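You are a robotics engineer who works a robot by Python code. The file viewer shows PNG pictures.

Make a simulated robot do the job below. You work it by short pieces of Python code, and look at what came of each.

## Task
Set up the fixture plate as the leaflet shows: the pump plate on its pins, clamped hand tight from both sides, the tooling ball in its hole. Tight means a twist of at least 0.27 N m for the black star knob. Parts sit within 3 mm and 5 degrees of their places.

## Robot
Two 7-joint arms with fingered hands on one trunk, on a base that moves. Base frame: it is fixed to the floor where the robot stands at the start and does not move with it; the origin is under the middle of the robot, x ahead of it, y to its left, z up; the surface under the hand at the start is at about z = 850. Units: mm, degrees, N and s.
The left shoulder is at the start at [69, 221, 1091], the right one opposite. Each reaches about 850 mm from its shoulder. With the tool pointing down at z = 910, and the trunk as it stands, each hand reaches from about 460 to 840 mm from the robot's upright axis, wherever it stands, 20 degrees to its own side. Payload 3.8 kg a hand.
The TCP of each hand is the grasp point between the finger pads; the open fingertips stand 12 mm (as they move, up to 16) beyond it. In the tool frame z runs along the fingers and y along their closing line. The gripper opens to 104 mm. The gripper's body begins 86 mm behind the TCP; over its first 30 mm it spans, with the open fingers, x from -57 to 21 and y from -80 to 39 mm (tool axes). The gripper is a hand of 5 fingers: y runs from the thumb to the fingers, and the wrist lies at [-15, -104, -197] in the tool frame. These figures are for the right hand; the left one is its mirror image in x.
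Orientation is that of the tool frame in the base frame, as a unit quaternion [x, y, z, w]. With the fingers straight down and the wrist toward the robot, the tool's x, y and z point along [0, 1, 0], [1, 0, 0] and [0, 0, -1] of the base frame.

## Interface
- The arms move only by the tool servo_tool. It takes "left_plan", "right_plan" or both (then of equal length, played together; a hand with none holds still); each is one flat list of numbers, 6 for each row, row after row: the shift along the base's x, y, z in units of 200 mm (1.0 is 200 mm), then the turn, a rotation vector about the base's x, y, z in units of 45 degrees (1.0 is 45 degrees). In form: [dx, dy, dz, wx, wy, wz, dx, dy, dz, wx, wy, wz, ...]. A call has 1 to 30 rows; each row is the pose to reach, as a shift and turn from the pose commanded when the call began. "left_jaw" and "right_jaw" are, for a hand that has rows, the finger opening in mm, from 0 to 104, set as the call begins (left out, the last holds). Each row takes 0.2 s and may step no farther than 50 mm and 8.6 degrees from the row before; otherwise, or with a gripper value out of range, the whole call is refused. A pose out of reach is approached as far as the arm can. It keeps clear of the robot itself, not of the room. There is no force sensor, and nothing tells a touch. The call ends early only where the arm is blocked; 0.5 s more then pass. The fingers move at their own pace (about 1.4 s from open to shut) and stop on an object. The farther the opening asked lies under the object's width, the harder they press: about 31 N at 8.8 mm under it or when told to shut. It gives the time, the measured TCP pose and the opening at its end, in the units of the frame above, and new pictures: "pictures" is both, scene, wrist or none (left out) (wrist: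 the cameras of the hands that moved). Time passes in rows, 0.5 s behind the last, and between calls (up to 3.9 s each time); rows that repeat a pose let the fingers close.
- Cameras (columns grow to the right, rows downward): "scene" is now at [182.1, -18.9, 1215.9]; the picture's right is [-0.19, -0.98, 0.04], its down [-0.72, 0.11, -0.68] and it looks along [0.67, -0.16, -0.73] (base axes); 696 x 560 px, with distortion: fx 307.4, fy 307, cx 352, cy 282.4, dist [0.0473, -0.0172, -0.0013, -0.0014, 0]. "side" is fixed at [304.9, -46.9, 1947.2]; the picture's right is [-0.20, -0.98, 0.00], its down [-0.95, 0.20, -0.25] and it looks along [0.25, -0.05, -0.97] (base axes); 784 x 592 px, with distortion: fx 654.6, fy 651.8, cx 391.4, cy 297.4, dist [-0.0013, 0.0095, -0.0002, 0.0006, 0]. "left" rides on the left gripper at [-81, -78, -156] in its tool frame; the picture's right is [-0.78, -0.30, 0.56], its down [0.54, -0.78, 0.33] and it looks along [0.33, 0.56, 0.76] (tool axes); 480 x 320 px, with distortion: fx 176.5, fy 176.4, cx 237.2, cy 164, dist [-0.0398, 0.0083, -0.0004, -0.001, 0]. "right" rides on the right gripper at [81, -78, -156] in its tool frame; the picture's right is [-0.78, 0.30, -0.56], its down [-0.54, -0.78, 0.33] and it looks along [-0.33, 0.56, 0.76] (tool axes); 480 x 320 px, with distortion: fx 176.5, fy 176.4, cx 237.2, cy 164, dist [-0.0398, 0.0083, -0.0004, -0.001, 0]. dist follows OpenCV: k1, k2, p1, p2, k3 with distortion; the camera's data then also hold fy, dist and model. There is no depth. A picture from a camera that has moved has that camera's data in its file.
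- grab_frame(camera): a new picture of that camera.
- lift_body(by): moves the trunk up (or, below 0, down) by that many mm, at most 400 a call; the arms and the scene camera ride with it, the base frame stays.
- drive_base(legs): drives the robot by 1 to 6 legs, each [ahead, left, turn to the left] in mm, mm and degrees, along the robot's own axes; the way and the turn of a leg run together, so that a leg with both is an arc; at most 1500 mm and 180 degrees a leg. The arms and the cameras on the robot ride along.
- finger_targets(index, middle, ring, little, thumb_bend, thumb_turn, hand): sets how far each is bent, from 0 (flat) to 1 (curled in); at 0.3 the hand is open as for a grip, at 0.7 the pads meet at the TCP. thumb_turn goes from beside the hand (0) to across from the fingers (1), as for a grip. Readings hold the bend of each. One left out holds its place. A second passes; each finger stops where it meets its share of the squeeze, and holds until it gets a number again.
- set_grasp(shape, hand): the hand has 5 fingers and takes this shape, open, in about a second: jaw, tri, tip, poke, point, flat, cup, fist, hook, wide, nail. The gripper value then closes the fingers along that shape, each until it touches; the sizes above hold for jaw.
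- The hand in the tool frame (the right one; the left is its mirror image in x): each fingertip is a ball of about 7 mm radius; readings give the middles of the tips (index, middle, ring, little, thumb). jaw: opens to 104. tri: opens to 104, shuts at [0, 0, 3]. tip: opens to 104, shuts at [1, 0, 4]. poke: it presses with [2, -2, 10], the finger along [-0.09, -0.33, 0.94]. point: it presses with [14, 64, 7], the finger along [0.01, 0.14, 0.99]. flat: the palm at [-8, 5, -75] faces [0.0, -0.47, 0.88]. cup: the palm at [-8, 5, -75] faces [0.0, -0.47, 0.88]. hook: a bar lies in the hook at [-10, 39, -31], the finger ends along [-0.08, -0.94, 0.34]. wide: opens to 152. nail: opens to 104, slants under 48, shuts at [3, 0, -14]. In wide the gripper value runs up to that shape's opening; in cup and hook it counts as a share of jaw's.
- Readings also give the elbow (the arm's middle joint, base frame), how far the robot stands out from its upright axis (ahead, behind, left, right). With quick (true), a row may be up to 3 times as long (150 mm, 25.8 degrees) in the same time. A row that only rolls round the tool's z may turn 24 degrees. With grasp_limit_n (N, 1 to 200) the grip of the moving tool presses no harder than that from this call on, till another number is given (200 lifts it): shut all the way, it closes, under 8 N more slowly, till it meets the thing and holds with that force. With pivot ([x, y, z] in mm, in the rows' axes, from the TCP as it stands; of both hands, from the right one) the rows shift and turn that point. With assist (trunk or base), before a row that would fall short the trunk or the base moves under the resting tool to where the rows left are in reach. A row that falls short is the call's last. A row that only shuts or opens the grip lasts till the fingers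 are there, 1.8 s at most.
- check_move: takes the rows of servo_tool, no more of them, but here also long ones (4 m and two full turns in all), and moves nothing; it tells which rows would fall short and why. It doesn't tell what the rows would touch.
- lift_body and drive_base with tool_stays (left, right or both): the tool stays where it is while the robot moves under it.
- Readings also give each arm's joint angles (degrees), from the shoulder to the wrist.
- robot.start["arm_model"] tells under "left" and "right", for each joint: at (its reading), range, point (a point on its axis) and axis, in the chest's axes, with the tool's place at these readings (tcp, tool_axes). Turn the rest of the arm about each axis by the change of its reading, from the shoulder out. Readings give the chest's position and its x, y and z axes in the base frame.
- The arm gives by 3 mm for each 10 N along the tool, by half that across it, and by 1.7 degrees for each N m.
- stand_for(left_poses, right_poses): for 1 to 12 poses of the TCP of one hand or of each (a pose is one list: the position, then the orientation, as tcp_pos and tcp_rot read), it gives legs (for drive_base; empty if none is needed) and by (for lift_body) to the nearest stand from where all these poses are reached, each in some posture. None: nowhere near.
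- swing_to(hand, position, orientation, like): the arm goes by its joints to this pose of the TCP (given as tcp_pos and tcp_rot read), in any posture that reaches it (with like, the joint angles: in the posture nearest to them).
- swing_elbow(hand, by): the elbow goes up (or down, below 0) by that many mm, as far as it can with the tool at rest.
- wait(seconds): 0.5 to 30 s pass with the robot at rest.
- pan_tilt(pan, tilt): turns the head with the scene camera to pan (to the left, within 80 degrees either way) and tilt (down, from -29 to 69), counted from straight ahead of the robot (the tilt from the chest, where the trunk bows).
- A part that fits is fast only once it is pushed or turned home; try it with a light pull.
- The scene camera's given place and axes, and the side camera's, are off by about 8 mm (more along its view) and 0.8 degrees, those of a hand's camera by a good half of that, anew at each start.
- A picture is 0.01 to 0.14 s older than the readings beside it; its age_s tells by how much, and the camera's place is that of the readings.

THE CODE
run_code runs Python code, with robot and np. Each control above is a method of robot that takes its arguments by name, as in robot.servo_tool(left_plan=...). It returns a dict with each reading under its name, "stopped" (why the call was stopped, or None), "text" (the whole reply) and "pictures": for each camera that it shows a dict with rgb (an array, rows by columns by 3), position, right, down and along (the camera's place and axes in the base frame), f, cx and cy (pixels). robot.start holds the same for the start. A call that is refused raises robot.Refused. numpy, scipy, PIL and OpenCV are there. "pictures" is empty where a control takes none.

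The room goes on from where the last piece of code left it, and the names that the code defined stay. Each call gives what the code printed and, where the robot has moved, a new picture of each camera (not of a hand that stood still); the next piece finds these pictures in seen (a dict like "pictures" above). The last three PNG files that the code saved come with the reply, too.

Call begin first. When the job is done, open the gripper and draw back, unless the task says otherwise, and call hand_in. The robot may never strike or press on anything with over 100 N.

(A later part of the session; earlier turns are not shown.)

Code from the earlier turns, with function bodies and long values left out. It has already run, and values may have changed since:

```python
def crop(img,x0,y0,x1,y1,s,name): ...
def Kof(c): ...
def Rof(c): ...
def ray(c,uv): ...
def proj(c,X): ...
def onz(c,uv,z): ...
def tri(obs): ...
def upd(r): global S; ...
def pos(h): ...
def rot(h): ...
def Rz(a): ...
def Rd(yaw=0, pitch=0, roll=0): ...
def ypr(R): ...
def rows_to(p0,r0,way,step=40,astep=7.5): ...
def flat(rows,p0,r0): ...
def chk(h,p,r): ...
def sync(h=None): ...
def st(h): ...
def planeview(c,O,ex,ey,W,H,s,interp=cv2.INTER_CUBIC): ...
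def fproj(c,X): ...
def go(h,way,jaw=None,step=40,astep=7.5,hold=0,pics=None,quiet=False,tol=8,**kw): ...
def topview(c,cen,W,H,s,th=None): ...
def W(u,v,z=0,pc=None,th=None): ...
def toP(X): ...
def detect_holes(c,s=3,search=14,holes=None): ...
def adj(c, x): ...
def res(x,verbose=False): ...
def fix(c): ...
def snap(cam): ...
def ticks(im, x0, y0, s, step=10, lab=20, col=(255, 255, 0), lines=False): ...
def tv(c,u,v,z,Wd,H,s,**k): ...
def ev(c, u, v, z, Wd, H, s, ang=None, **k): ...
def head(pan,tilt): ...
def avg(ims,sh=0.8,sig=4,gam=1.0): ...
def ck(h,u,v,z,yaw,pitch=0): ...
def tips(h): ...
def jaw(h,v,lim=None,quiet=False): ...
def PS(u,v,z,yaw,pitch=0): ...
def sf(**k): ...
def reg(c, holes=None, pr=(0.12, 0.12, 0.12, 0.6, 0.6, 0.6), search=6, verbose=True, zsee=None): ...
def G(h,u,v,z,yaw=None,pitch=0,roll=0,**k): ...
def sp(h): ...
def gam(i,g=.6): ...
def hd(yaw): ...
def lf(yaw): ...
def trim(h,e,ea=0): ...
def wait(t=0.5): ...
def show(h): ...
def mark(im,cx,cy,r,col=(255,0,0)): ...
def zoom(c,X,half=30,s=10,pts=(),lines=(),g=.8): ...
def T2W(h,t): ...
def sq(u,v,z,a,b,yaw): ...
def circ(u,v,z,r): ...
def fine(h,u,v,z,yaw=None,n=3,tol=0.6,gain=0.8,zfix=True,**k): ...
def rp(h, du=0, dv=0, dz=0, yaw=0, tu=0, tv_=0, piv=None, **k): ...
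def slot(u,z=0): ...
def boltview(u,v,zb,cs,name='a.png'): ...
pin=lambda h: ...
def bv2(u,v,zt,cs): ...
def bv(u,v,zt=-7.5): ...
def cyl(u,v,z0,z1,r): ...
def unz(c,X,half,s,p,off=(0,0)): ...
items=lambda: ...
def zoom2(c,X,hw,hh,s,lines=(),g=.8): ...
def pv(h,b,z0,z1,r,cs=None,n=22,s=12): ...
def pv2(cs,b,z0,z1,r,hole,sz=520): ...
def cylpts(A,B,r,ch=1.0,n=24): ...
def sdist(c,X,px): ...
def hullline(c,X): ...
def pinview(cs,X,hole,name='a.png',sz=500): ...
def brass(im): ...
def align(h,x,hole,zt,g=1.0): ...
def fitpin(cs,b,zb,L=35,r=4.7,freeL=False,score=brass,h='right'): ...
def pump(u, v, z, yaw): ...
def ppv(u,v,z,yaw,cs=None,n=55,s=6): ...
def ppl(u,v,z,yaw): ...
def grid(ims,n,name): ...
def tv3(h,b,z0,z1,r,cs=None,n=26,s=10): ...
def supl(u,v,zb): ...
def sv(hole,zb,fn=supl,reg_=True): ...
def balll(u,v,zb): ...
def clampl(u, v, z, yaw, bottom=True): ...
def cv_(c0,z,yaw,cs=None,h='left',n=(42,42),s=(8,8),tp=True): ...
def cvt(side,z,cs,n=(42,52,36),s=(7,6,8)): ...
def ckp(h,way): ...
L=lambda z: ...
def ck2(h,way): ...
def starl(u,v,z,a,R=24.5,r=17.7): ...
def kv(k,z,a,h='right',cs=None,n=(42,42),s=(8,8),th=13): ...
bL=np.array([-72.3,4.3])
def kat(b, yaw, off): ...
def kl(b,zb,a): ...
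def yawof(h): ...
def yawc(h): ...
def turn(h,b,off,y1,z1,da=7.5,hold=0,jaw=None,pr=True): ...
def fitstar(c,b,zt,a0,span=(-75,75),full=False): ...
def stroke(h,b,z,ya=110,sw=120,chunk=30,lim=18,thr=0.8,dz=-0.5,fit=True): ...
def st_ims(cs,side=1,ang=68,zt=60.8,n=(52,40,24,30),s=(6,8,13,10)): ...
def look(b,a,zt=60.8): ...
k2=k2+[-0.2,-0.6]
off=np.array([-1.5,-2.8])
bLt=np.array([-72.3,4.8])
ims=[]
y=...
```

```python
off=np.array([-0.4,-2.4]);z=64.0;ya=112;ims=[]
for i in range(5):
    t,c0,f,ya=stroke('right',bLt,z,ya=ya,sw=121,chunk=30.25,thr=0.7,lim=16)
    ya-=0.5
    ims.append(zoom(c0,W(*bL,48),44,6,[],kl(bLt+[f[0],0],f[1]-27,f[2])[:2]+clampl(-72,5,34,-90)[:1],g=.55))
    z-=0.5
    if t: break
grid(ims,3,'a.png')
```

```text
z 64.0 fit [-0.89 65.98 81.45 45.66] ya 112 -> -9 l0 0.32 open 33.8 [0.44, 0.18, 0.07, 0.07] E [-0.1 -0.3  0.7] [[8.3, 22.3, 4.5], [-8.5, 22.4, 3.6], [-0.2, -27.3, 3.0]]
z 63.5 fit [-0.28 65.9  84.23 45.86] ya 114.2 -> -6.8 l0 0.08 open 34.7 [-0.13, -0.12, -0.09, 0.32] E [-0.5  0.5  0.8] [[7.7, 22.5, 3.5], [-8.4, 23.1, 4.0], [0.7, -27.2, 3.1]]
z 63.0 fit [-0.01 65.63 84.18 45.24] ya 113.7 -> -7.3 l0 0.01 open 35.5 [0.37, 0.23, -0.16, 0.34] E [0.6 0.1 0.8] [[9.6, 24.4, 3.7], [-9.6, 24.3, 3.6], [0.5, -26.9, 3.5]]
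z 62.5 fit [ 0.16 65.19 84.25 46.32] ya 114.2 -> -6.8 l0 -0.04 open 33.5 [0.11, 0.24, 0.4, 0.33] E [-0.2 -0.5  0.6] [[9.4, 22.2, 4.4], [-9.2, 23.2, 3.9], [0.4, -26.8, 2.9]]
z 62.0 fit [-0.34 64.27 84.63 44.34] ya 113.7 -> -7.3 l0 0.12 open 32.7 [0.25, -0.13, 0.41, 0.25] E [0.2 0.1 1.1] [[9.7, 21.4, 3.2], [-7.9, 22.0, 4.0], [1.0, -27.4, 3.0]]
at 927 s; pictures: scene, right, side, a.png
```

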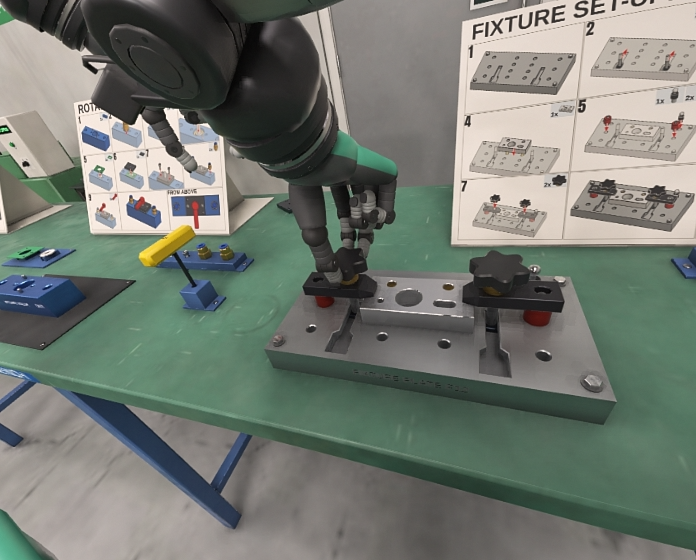

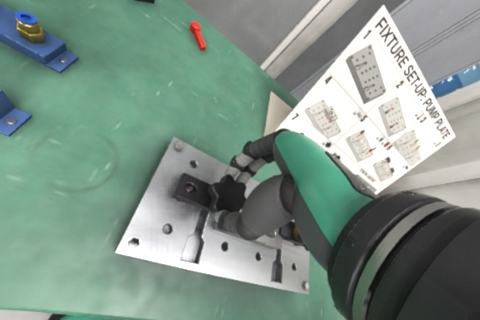

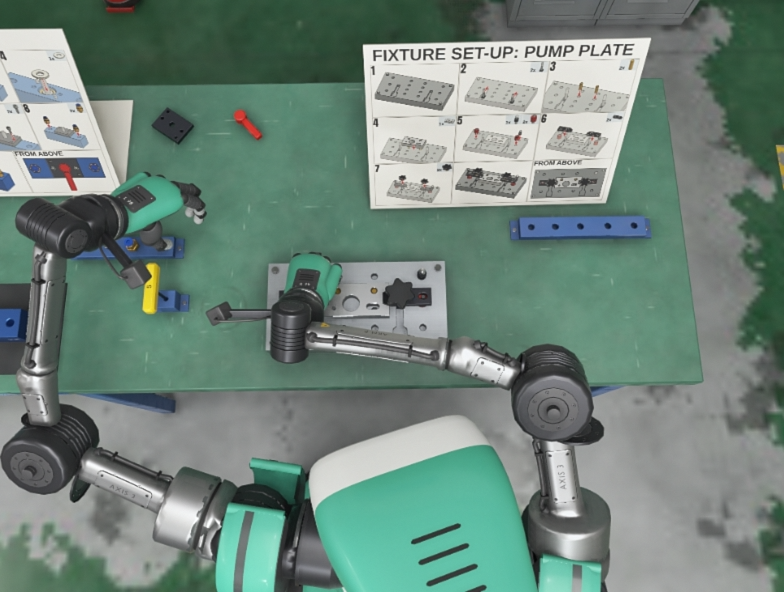

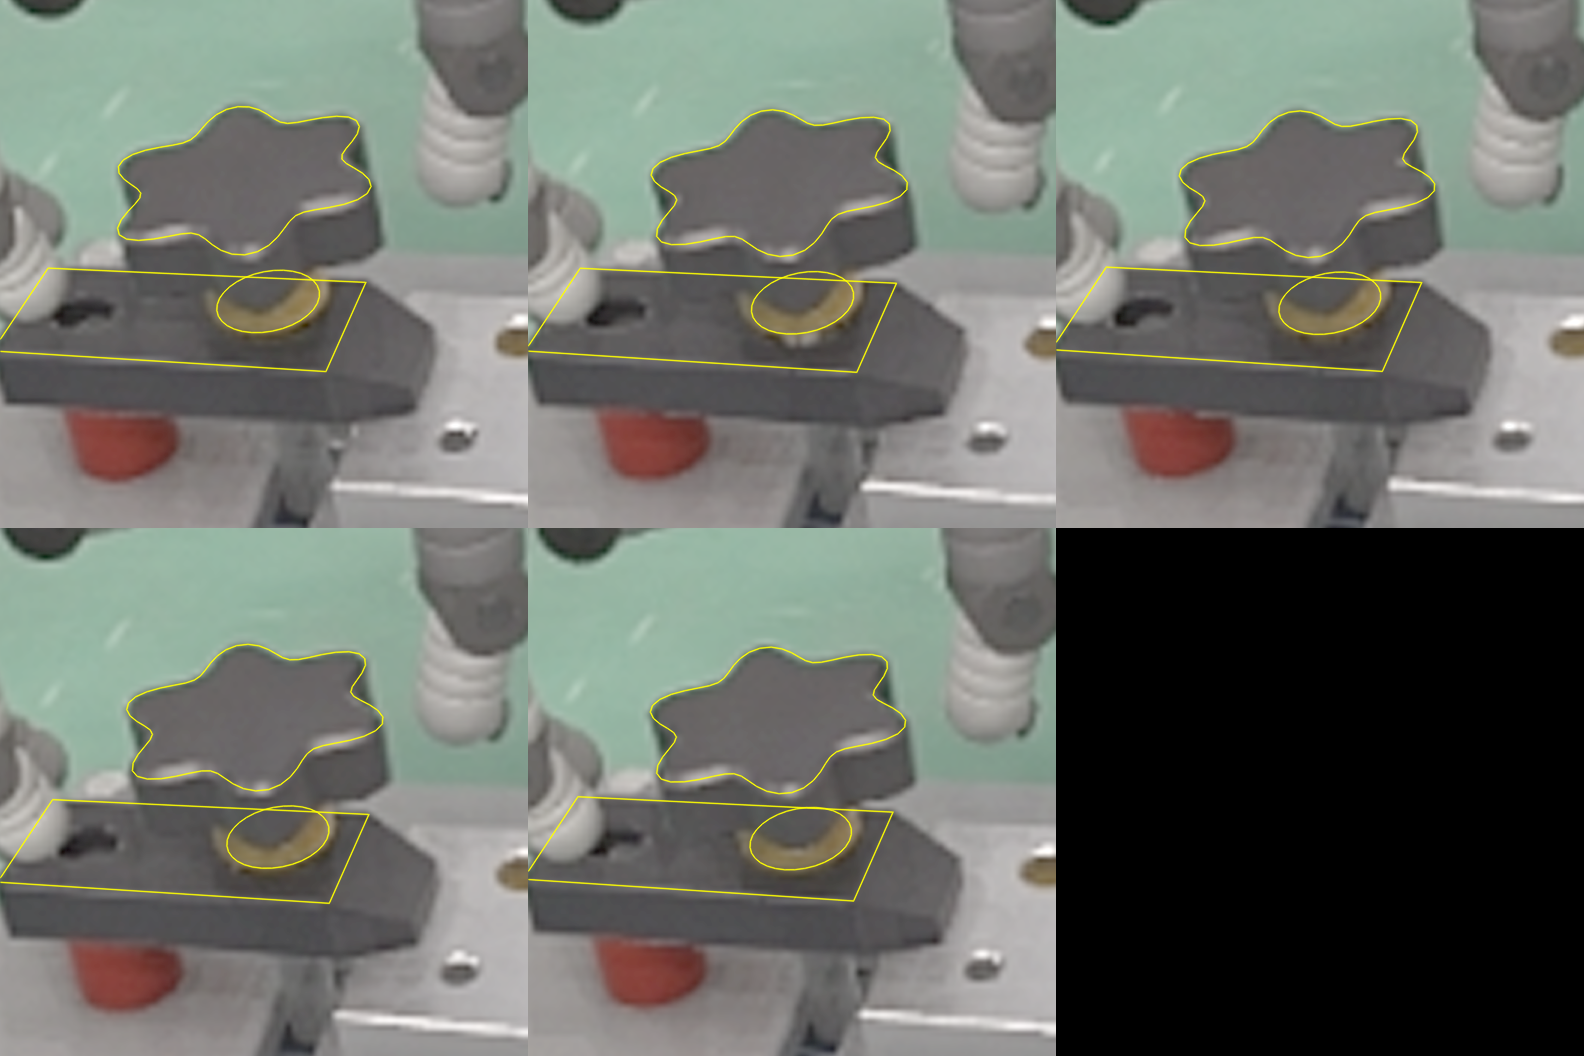

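```python
ims=[]
for i in range(5):
    t,c0,f,ya=stroke('right',bLt,z,ya=ya,sw=121,chunk=30.25 if i<3 else 15.125,thr=0.65,lim=16)
    ya-=0.5
    ims.append(zoom(c0,W(*bL,48),44,6,[],kl(bLt+[f[0],0],f[1]-27,f[2])[:2]+clampl(-72,5,34,-90)[:1],g=.55))
    z-=0.5
    if t: break
grid(ims,3,'a.png')
```

```text
z 61.5 fit [-0.28 63.72 84.62 46.  ] ya 114.6 -> -6.4 l0 0.37 open 33.6 [0.05, 0.25, 0.09, 0.18] E [0.4 0.3 1.3] [[8.9, 23.6, 4.1], [-8.7, 24.9, 3.9], [0.7, -26.8, 3.3]]
z 61.0 fit [ 0.13 63.65 84.54 44.99] ya 114.1 -> -6.9 l0 -0.16 open 33.0 [0.21, 0.24, 0.01, 0.26] E [0.7 0.1 1.8] [[8.6, 21.5, 4.4], [-9.2, 22.8, 4.1], [0.4, -26.9, 2.6]]
z 60.5 fit [-0.05 63.02 85.62 46.02] ya 115.6 -> -5.4 l0 0.18 open 34.2 [0.2, 0.08, 0.14, 0.32] E [0.1 0.1 0.6] [[9.7, 23.2, 4.2], [-8.2, 22.8, 3.7], [-1.2, -27.8, 2.9]]
z 60.0 fit [-0.04 62.52 85.65 45.28] ya 115.1 -> -5.9 l0 0.22 open 34.5 [0.18, 0.36, 0.14, 0.11, 0.21, 0.23, 0.09, -0.0] E [0.1 0.2 1.8] [[8.7, 23.1, 4.0], [-8.9, 23.9, 4.2], [0.3, -26.1, 2.4]]
z 59.5 fit [ 0.18 62.11 88.   45.87] ya 118.0 -> -3.0 l0 0.10 open 34.1 [0.26, -0.11, 0.11, 0.04, 0.08, 0.03, 0.27, 0.05] E [0.7 0.1 1.3] [[8.4, 23.9, 4.4], [-8.7, 24.7, 4.3], [-0.2, -26.1, 2.9]]
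at 1007 s; pictures: scene, right, side, a.png
```

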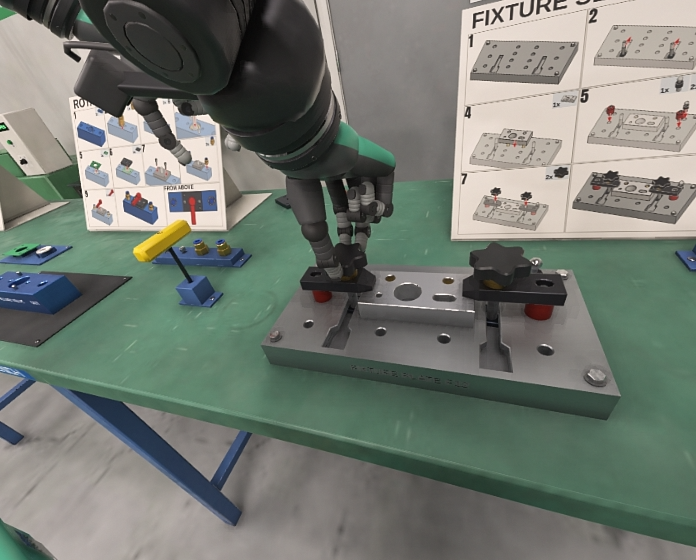

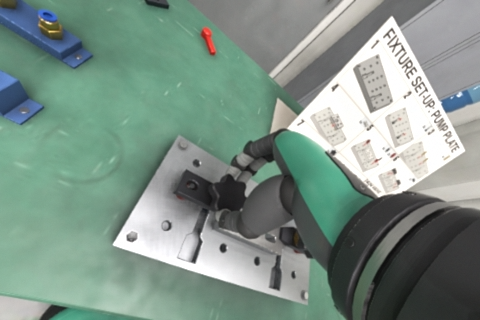

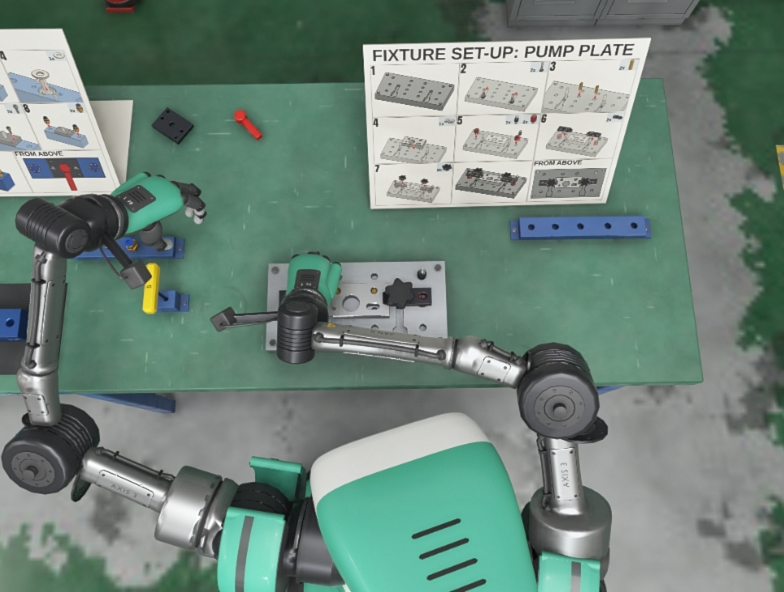

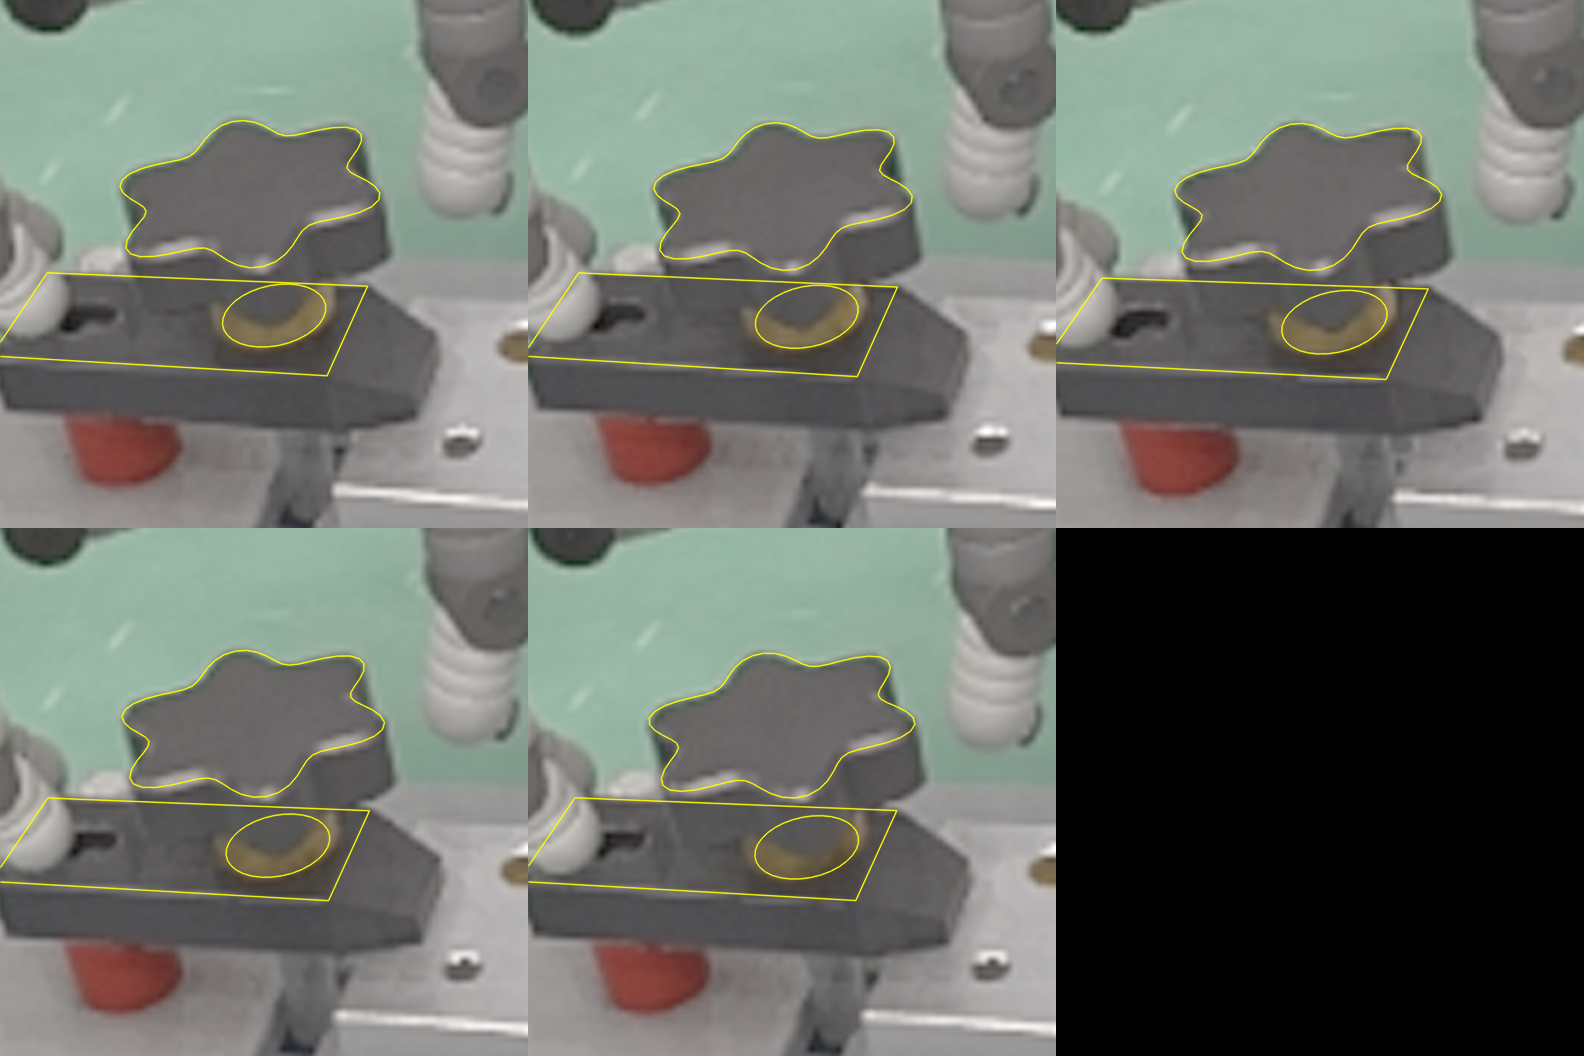

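```python
jaw('right',62)
turn('right',bLt,off,yawc('right'),80);turn('right',bLt,off,60,102,da=8)
upd(robot.set_grasp(shape='tip',hand='right'));jaw('right',62)
off=np.array([-0.3,-2.0]);bLt=np.array([-72.3,5.0])
turn('right',bLt,off,118,100,da=8)
G('right',*kat(bLt,118,off),57.8,step=7,hold=1)
ims=[];ya=118
for i in range(3):
    t,c0,f,ya=stroke('right',bLt,57.6,ya=ya,sw=62,chunk=62/6,thr=0.58,lim=18,dz=0)
    ims.append(zoom(c0,W(*bL,48),44,6,[],kl(bLt+[f[0],0],f[1]-27,f[2])[:2]+clampl(-72,5,34,-90)[:1],g=.55))
    if t: break
f=look(bL,yawc('right')-25)
grid(ims,2,'a.png')
```

```text
tri 62 -> 61.1 [[8.6, 38.3, 4.4], [-8.7, 38.1, 3.4], [-25.6, -6.4, -55.8], [-35.9, -7.5, -61.2], [0.1, -38.7, 3.6]] [0.46, 0.46, 0.95, 0.96, 0.46, 1.0] {} None
yaw cmd -3.0 lag 0.12  z 81.8 err [-0.5 -0.2  1.8] open 61.1 [[8.6, 38.3, 4.4], [-8.7, 38.1, 3.4], [0.1, -38.7, 3.6]]
yaw cmd 60.0 lag 0.12  z 103.0 err [0.6 0.1 1. ] open 61.2 [[7.5, 37.9, 4.2], [-8.7, 38.1, 3.4], [0.1, -38.7, 3.6]]
tip 62 -> 63.0 [[0.3, 38.4, 3.9], [-8.6, -3.8, -47.3], [-25.6, -6.4, -55.8], [-35.9, -7.5, -61.2], [-0.8, -38.0, 3.5]] [0.46, 0.93, 0.95, 0.96, 0.47, 1.0] {} None
yaw cmd 118.0 lag 0.22  z 101.9 err [-1.4 -0.8  1.9] open 63.4 [[0.3, 38.4, 3.9], [-8.6, -3.8, -47.3], [-0.8, -38.0, 3.5]]
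right uvz [-73.42   4.44  59.18] ypr [117.97  -0.02  -0.11] err [0.51 0.65 1.38] [-0.03 -0.02 -0.11] open 63.4 elbow [ 258. -140.  171.] q [127 -10 -81  53 131 -85 -59]
z 57.6 fit [-0.18 61.45 89.14 47.8 ] ya 119.1 -> 57.1 l0 -0.07 open 28.3 [0.11, 0.0, 0.22, 0.11, 0.4, -0.03] E [-0.2 -0.3  0.6] [[0.0, 20.7, 3.9], [-9.2, -1.5, -58.9], [-0.2, -25.5, 3.4]]
z 57.6 fit [-0.11 61.33 88.55 48.97] ya 119.1 -> 57.1 l0 0.15 open 28.5 [0.11, 0.12, 0.11, 0.11, 0.18, 0.59] E [0.2 0.1 0.4] [[0.2, 20.4, 3.5], [-8.3, -1.9, -58.6], [-2.0, -25.0, 3.5]]
    knob du -0.29 dv 0.68 ang 29.1 sc 42
at 1042 s; pictures: scene, right, side, a.png
```

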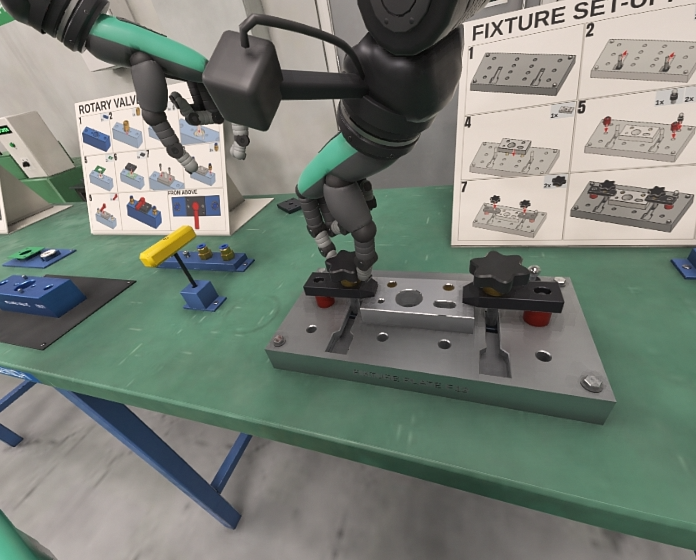

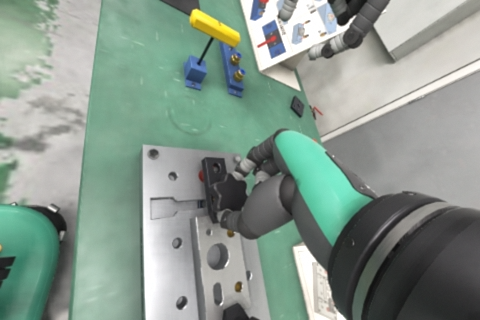

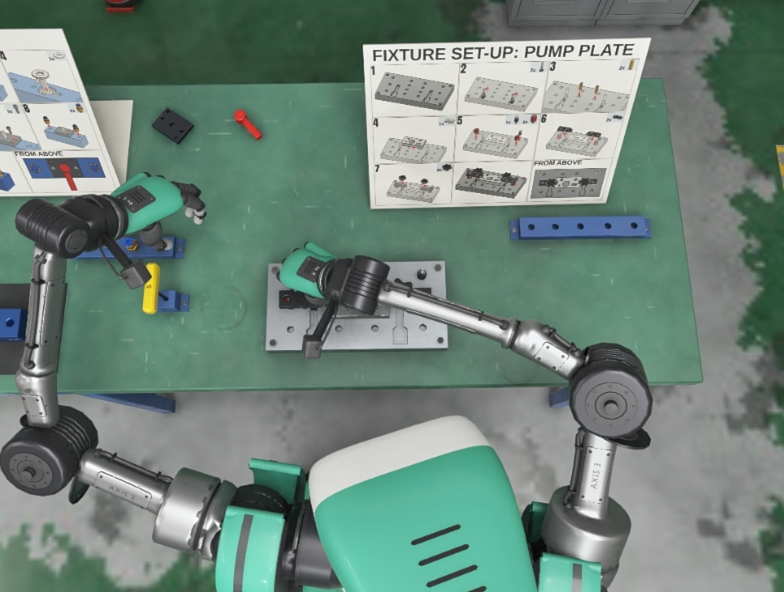

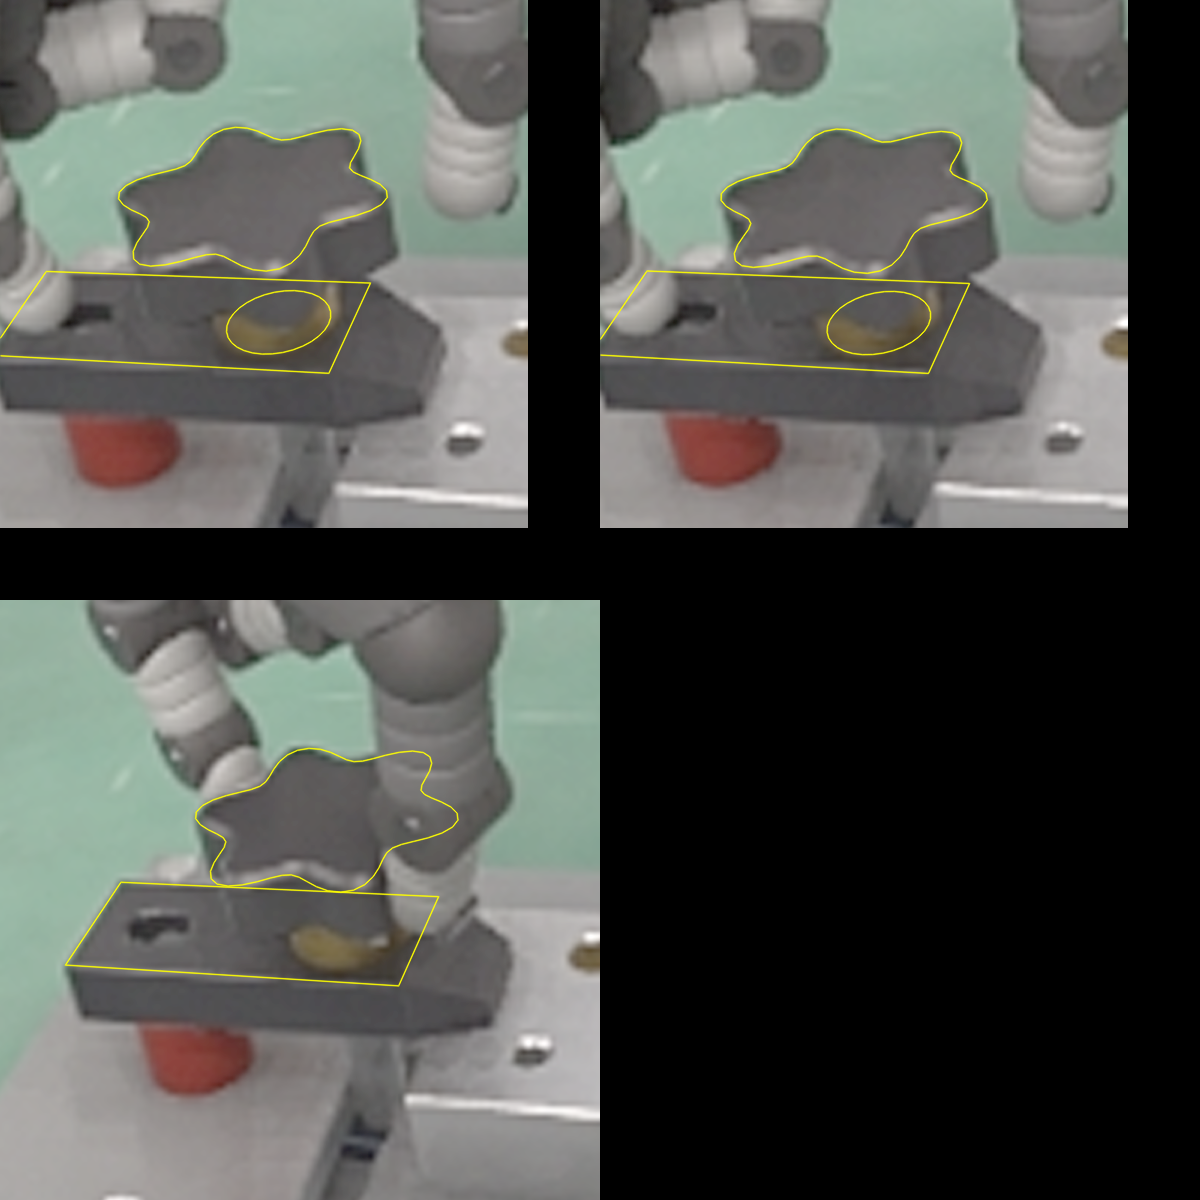

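```python
jaw('right',62)
turn('right',bLt,off,119,57.3,da=8,hold=1)
ims=[];f=look(bL,89)
ya=round(f[2]+30,1)
turn('right',bLt,off,ya,57.3,hold=1)
jaw('right',0,lim=8,quiet=True);jaw('right',0,lim=26)
y=ya
for i in range(11):
    y-=6 if i<3 else 4
    lag=turn('right',bLt,off,y,57.2,hold=1); f=look(bL,f[2]-3)
    if lag>1.22: break
grid(ims[-6:],3,'a.png')
```

```text
tip 62 -> 61.4 [[-0.5, 38.4, 4.9], [-7.8, -4.8, -48.6], [-24.8, -7.7, -56.5], [-35.8, -9.8, -61.4], [-0.2, -38.8, 3.5]] [0.46, 0.93, 0.96, 0.96, 0.46, 1.0] {} None
yaw cmd 119.0 lag 0.37  z 59.1 err [-0.1 -0.5  1.8] open 61.7 [[-0.5, 38.4, 4.9], [-7.9, -4.1, -46.7], [-0.2, -38.8, 3.5]]
    knob du 0.13 dv 0.20 ang 95.6 sc 48
yaw cmd 125.6 lag 0.19  z 58.9 err [0.2 0.  1.6] open 61.7 [[-0.5, 38.4, 4.9], [-7.9, -4.1, -46.7], [-0.2, -38.8, 3.5]]
tip 0 -> 32.0 [[0.3, 21.5, 4.1], [-7.5, -3.7, -57.8], [-25.7, -5.0, -64.3], [-37.1, -6.0, -69.1], [-0.6, -25.7, 3.0]] [0.59, 1.0, 1.0, 1.0, 0.56, 1.0] {} None
yaw cmd 119.6 lag 0.24  z 58.0 err [ 0.7 -1.3  0.8] open 29.3 [[0.1, 19.9, 3.3], [-8.7, -1.7, -58.6], [-1.9, -24.7, 2.5]]
    knob du 0.38 dv 1.60 ang 92.7 sc 47
yaw cmd 113.6 lag 0.68  z 58.3 err [ 0.4 -1.   1.1] open 26.3 [[0.1, 19.9, 3.3], [-8.7, -1.7, -58.6], [-1.9, -24.7, 2.5]]
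    knob du 0.30 dv 1.96 ang 86.3 sc 46
yaw cmd 107.6 lag 0.58  z 58.0 err [ 0.7 -1.3  0.8] open 26.6 [[0.1, 19.9, 3.3], [-8.7, -1.7, -58.6], [-0.5, -25.1, 3.5]]
    knob du 0.03 dv 0.97 ang 79.9 sc 47
yaw cmd 103.6 lag 0.56  z 58.2 err [ 0.8 -1.6  1. ] open 26.6 [[1.3, 20.1, 4.4], [-8.7, -1.7, -58.6], [-2.3, -25.1, 2.4]]
    knob du 0.03 dv 1.36 ang 79.7 sc 47
yaw cmd 99.6 lag 0.67  z 57.7 err [0.5 0.5 0.5] open 24.7 [[1.3, 20.1, 4.4], [-8.7, -1.7, -58.6], [-4.3, -25.4, 2.9]]
    knob du 0.14 dv 2.43 ang 77.8 sc 45
yaw cmd 95.6 lag 0.77  z 57.6 err [0.6 0.4 0.4] open 24.8 [[2.0, 19.6, 4.3], [-8.7, -1.7, -58.6], [-4.2, -25.0, 2.7]]
    knob du 0.23 dv 1.82 ang 75.5 sc 47
yaw cmd 91.6 lag 1.33  z 57.6 err [0.6 0.4 0.4] open 25.1 [[2.0, 19.6, 4.3], [-8.7, -1.7, -58.6], [-3.6, -24.8, 2.4]]
    knob du 0.27 dv 1.70 ang 72.7 sc 48
at 1055 s; pictures: scene, right, side, a.png
```

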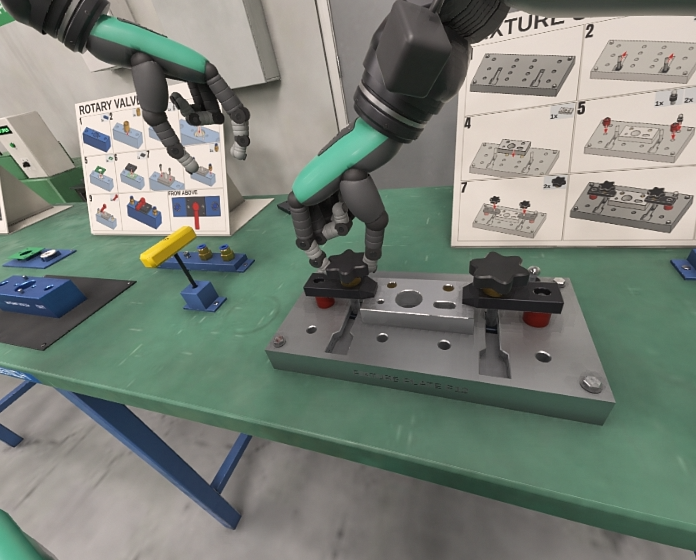

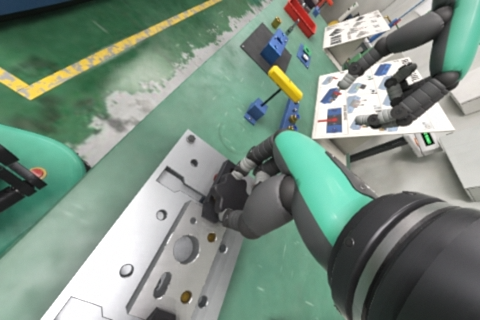

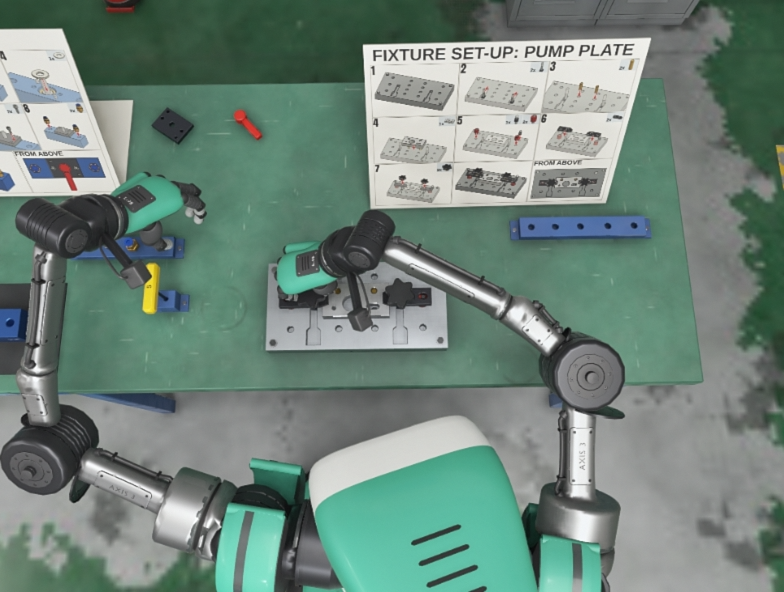

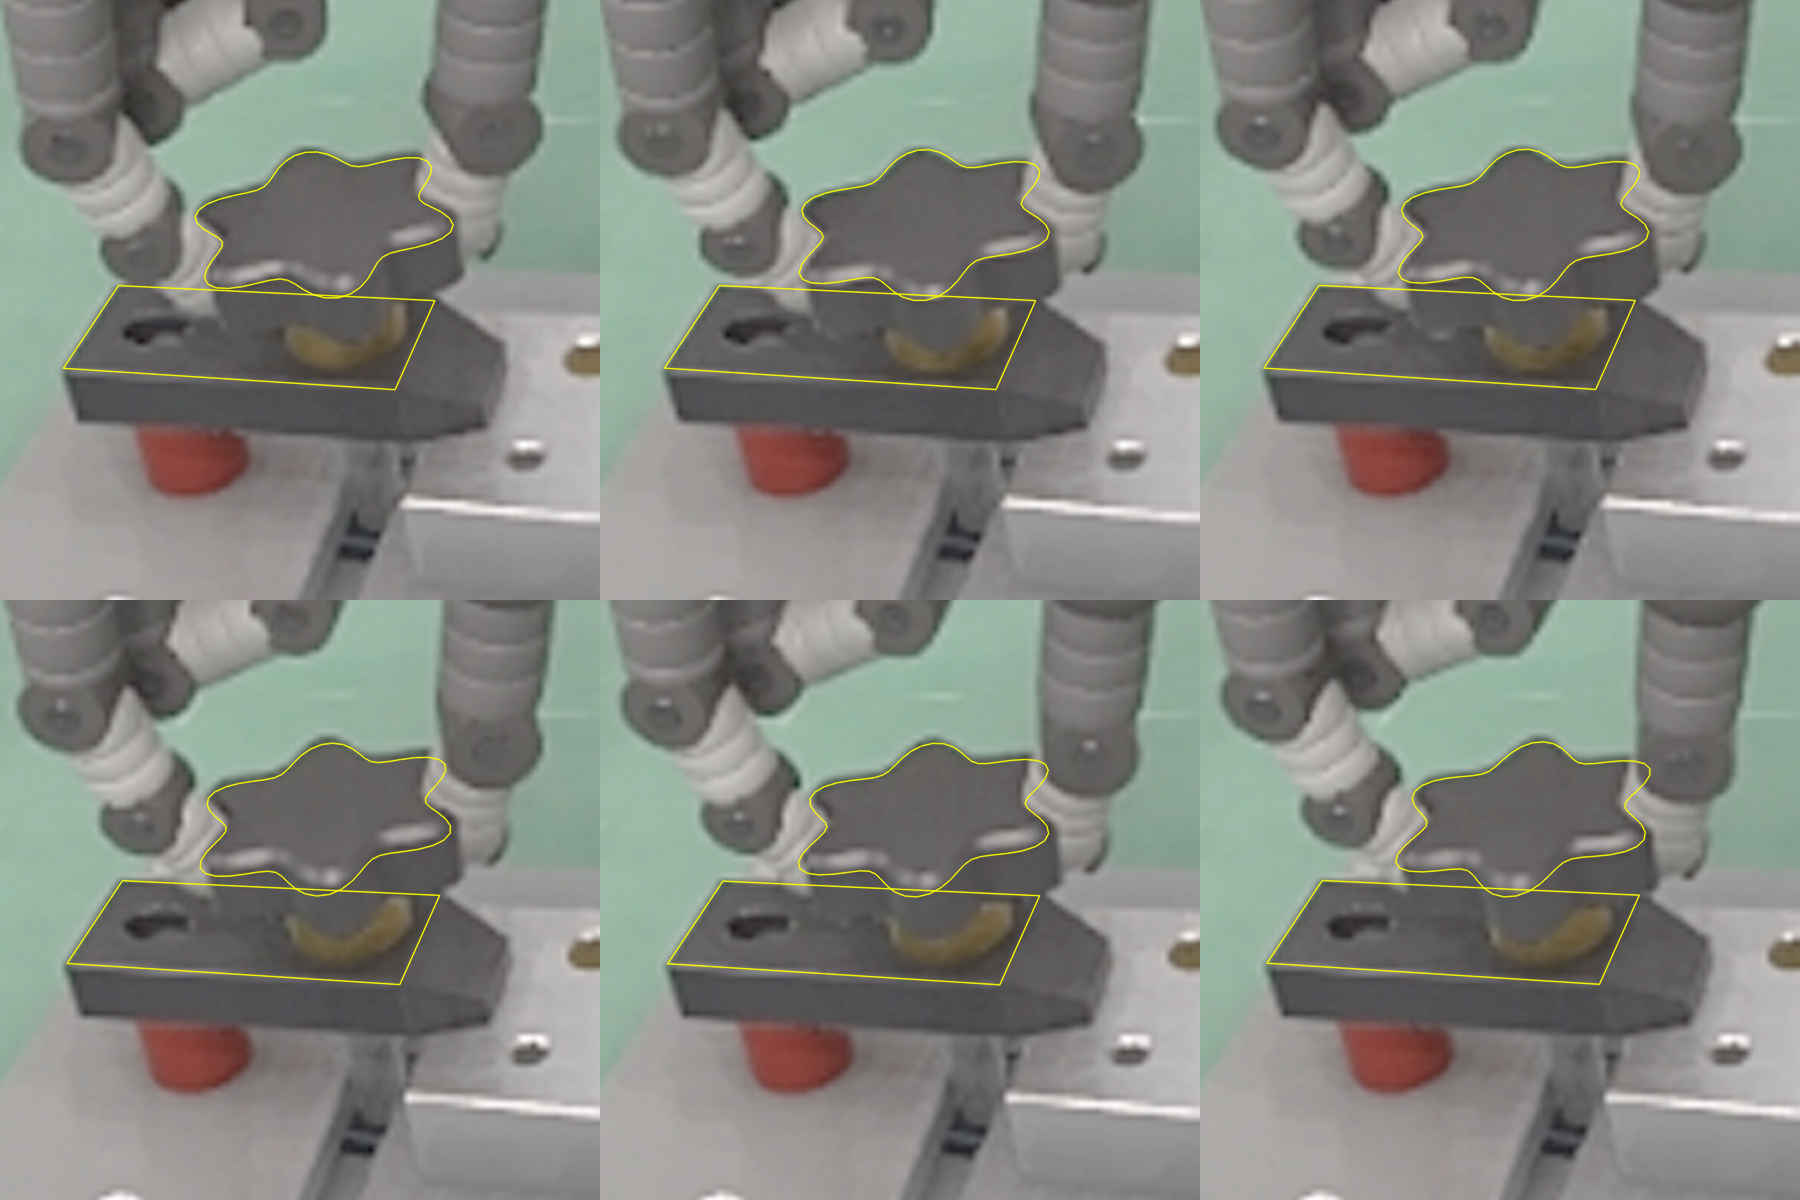

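```python
jaw('right',62)
turn('right',bLt,off,106,57,hold=1)
ims=[];f=look(bL,77)
ya=round(f[2]+30,1)
turn('right',bLt,off,ya,57,hold=1)
jaw('right',0,lim=8,quiet=True);jaw('right',0,lim=28)
y=ya;n=0
for i in range(9):
    y-=5 if i<3 else 3.5
    lag=turn('right',bLt,off,y,56.8,hold=1); f=look(bL,f[2]-3)
    n+=lag>1.1
    if lag>1.4 or n>=2: break
jaw('right',62)
turn('right',bLt,off,y+3,57,hold=1); f=look(bL,f[2]+3)
grid(ims[-6:],3,'a.png')
```

```text
tip 62 -> 61.6 [[-0.1, 38.4, 3.3], [-8.5, -4.2, -46.8], [-25.5, -7.0, -56.3], [-37.1, -7.1, -62.6], [-0.1, -40.1, 2.9]] [0.46, 0.93, 0.96, 0.97, 0.45, 1.0] {} None
yaw cmd 106.0 lag 0.11  z 57.8 err [0.5 0.8 0.8] open 61.5 [[-0.1, 38.4, 3.3], [-8.5, -4.2, -46.8], [-0.3, -39.1, 2.9]]
    knob du 0.04 dv 0.95 ang 77.0 sc 51
yaw cmd 107.0 lag 0.38  z 57.3 err [0.6 0.9 0.3] open 61.5 [[-0.1, 38.4, 3.3], [-8.5, -4.2, -46.8], [-0.3, -39.1, 2.9]]
tip 0 -> 31.8 [[-0.4, 20.4, 3.7], [-8.8, -1.8, -57.0], [-24.9, -4.8, -64.1], [-36.3, -5.9, -68.5], [-0.5, -24.6, 2.7]] [0.59, 1.0, 1.0, 1.0, 0.57, 1.0] {} None
yaw cmd 102.0 lag 0.33  z 58.5 err [0.3 1.1 1.7] open 33.6 [[8.2, 20.6, 4.1], [-9.0, -2.9, -57.8], [-2.8, -22.5, 1.7]]
    knob du -0.71 dv 0.20 ang 84.7 sc 46
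yaw cmd 97.0 lag 0.40  z 59.0 err [0.5 0.4 2.2] open 28.8 [[1.8, 21.1, 4.2], [-9.0, -1.6, -58.7], [-1.4, -24.2, 2.6]]
    knob du -0.76 dv 0.87 ang 74.7 sc 49
yaw cmd 92.0 lag 0.81  z 58.3 err [ 0.8 -1.1  1.5] open 25.9 [[1.8, 21.1, 4.2], [-9.0, -1.6, -58.7], [-4.3, -24.1, 2.9]]
    knob du -0.62 dv 1.24 ang 73.1 sc 50
yaw cmd 88.5 lag 1.09  z 58.3 err [ 0.5 -1.1  1.5] open 25.9 [[2.4, 20.4, 4.1], [-9.0, -1.6, -58.7], [-5.4, -22.9, 2.3]]
    knob du -0.64 dv 1.21 ang 72.1 sc 49
yaw cmd 85.0 lag 1.02  z 57.7 err [0.5 0.  0.9] open 26.4 [[2.4, 20.4, 4.1], [-9.0, -1.6, -58.7], [-2.7, -22.9, 2.8]]
    knob du -0.19 dv 1.21 ang 68.3 sc 49
yaw cmd 81.5 lag 1.50  z 57.7 err [ 0.6 -0.3  0.9] open 25.9 [[3.1, 19.8, 4.4], [-9.0, -1.6, -58.7], [-2.7, -22.9, 2.8]]
    knob du -0.40 dv 0.74 ang 66.0 sc 53
tip 62 -> 61.9 [[-0.8, 38.4, 3.9], [-8.4, -3.5, -47.0], [-25.3, -6.2, -56.1], [-36.4, -8.4, -63.6], [0.3, -39.6, 2.8]] [0.46, 0.93, 0.96, 0.97, 0.45, 1.0] {} None
yaw cmd 84.5 lag 0.01  z 57.5 err [-0.1  0.9  0.5] open 61.5 [[-0.8, 38.4, 3.9], [-8.4, -3.5, -47.0], [0.3, -39.6, 2.8]]
    knob du -0.33 dv 0.11 ang 71.6 sc 52
at 1068 s; pictures: scene, right, side, a.png
```

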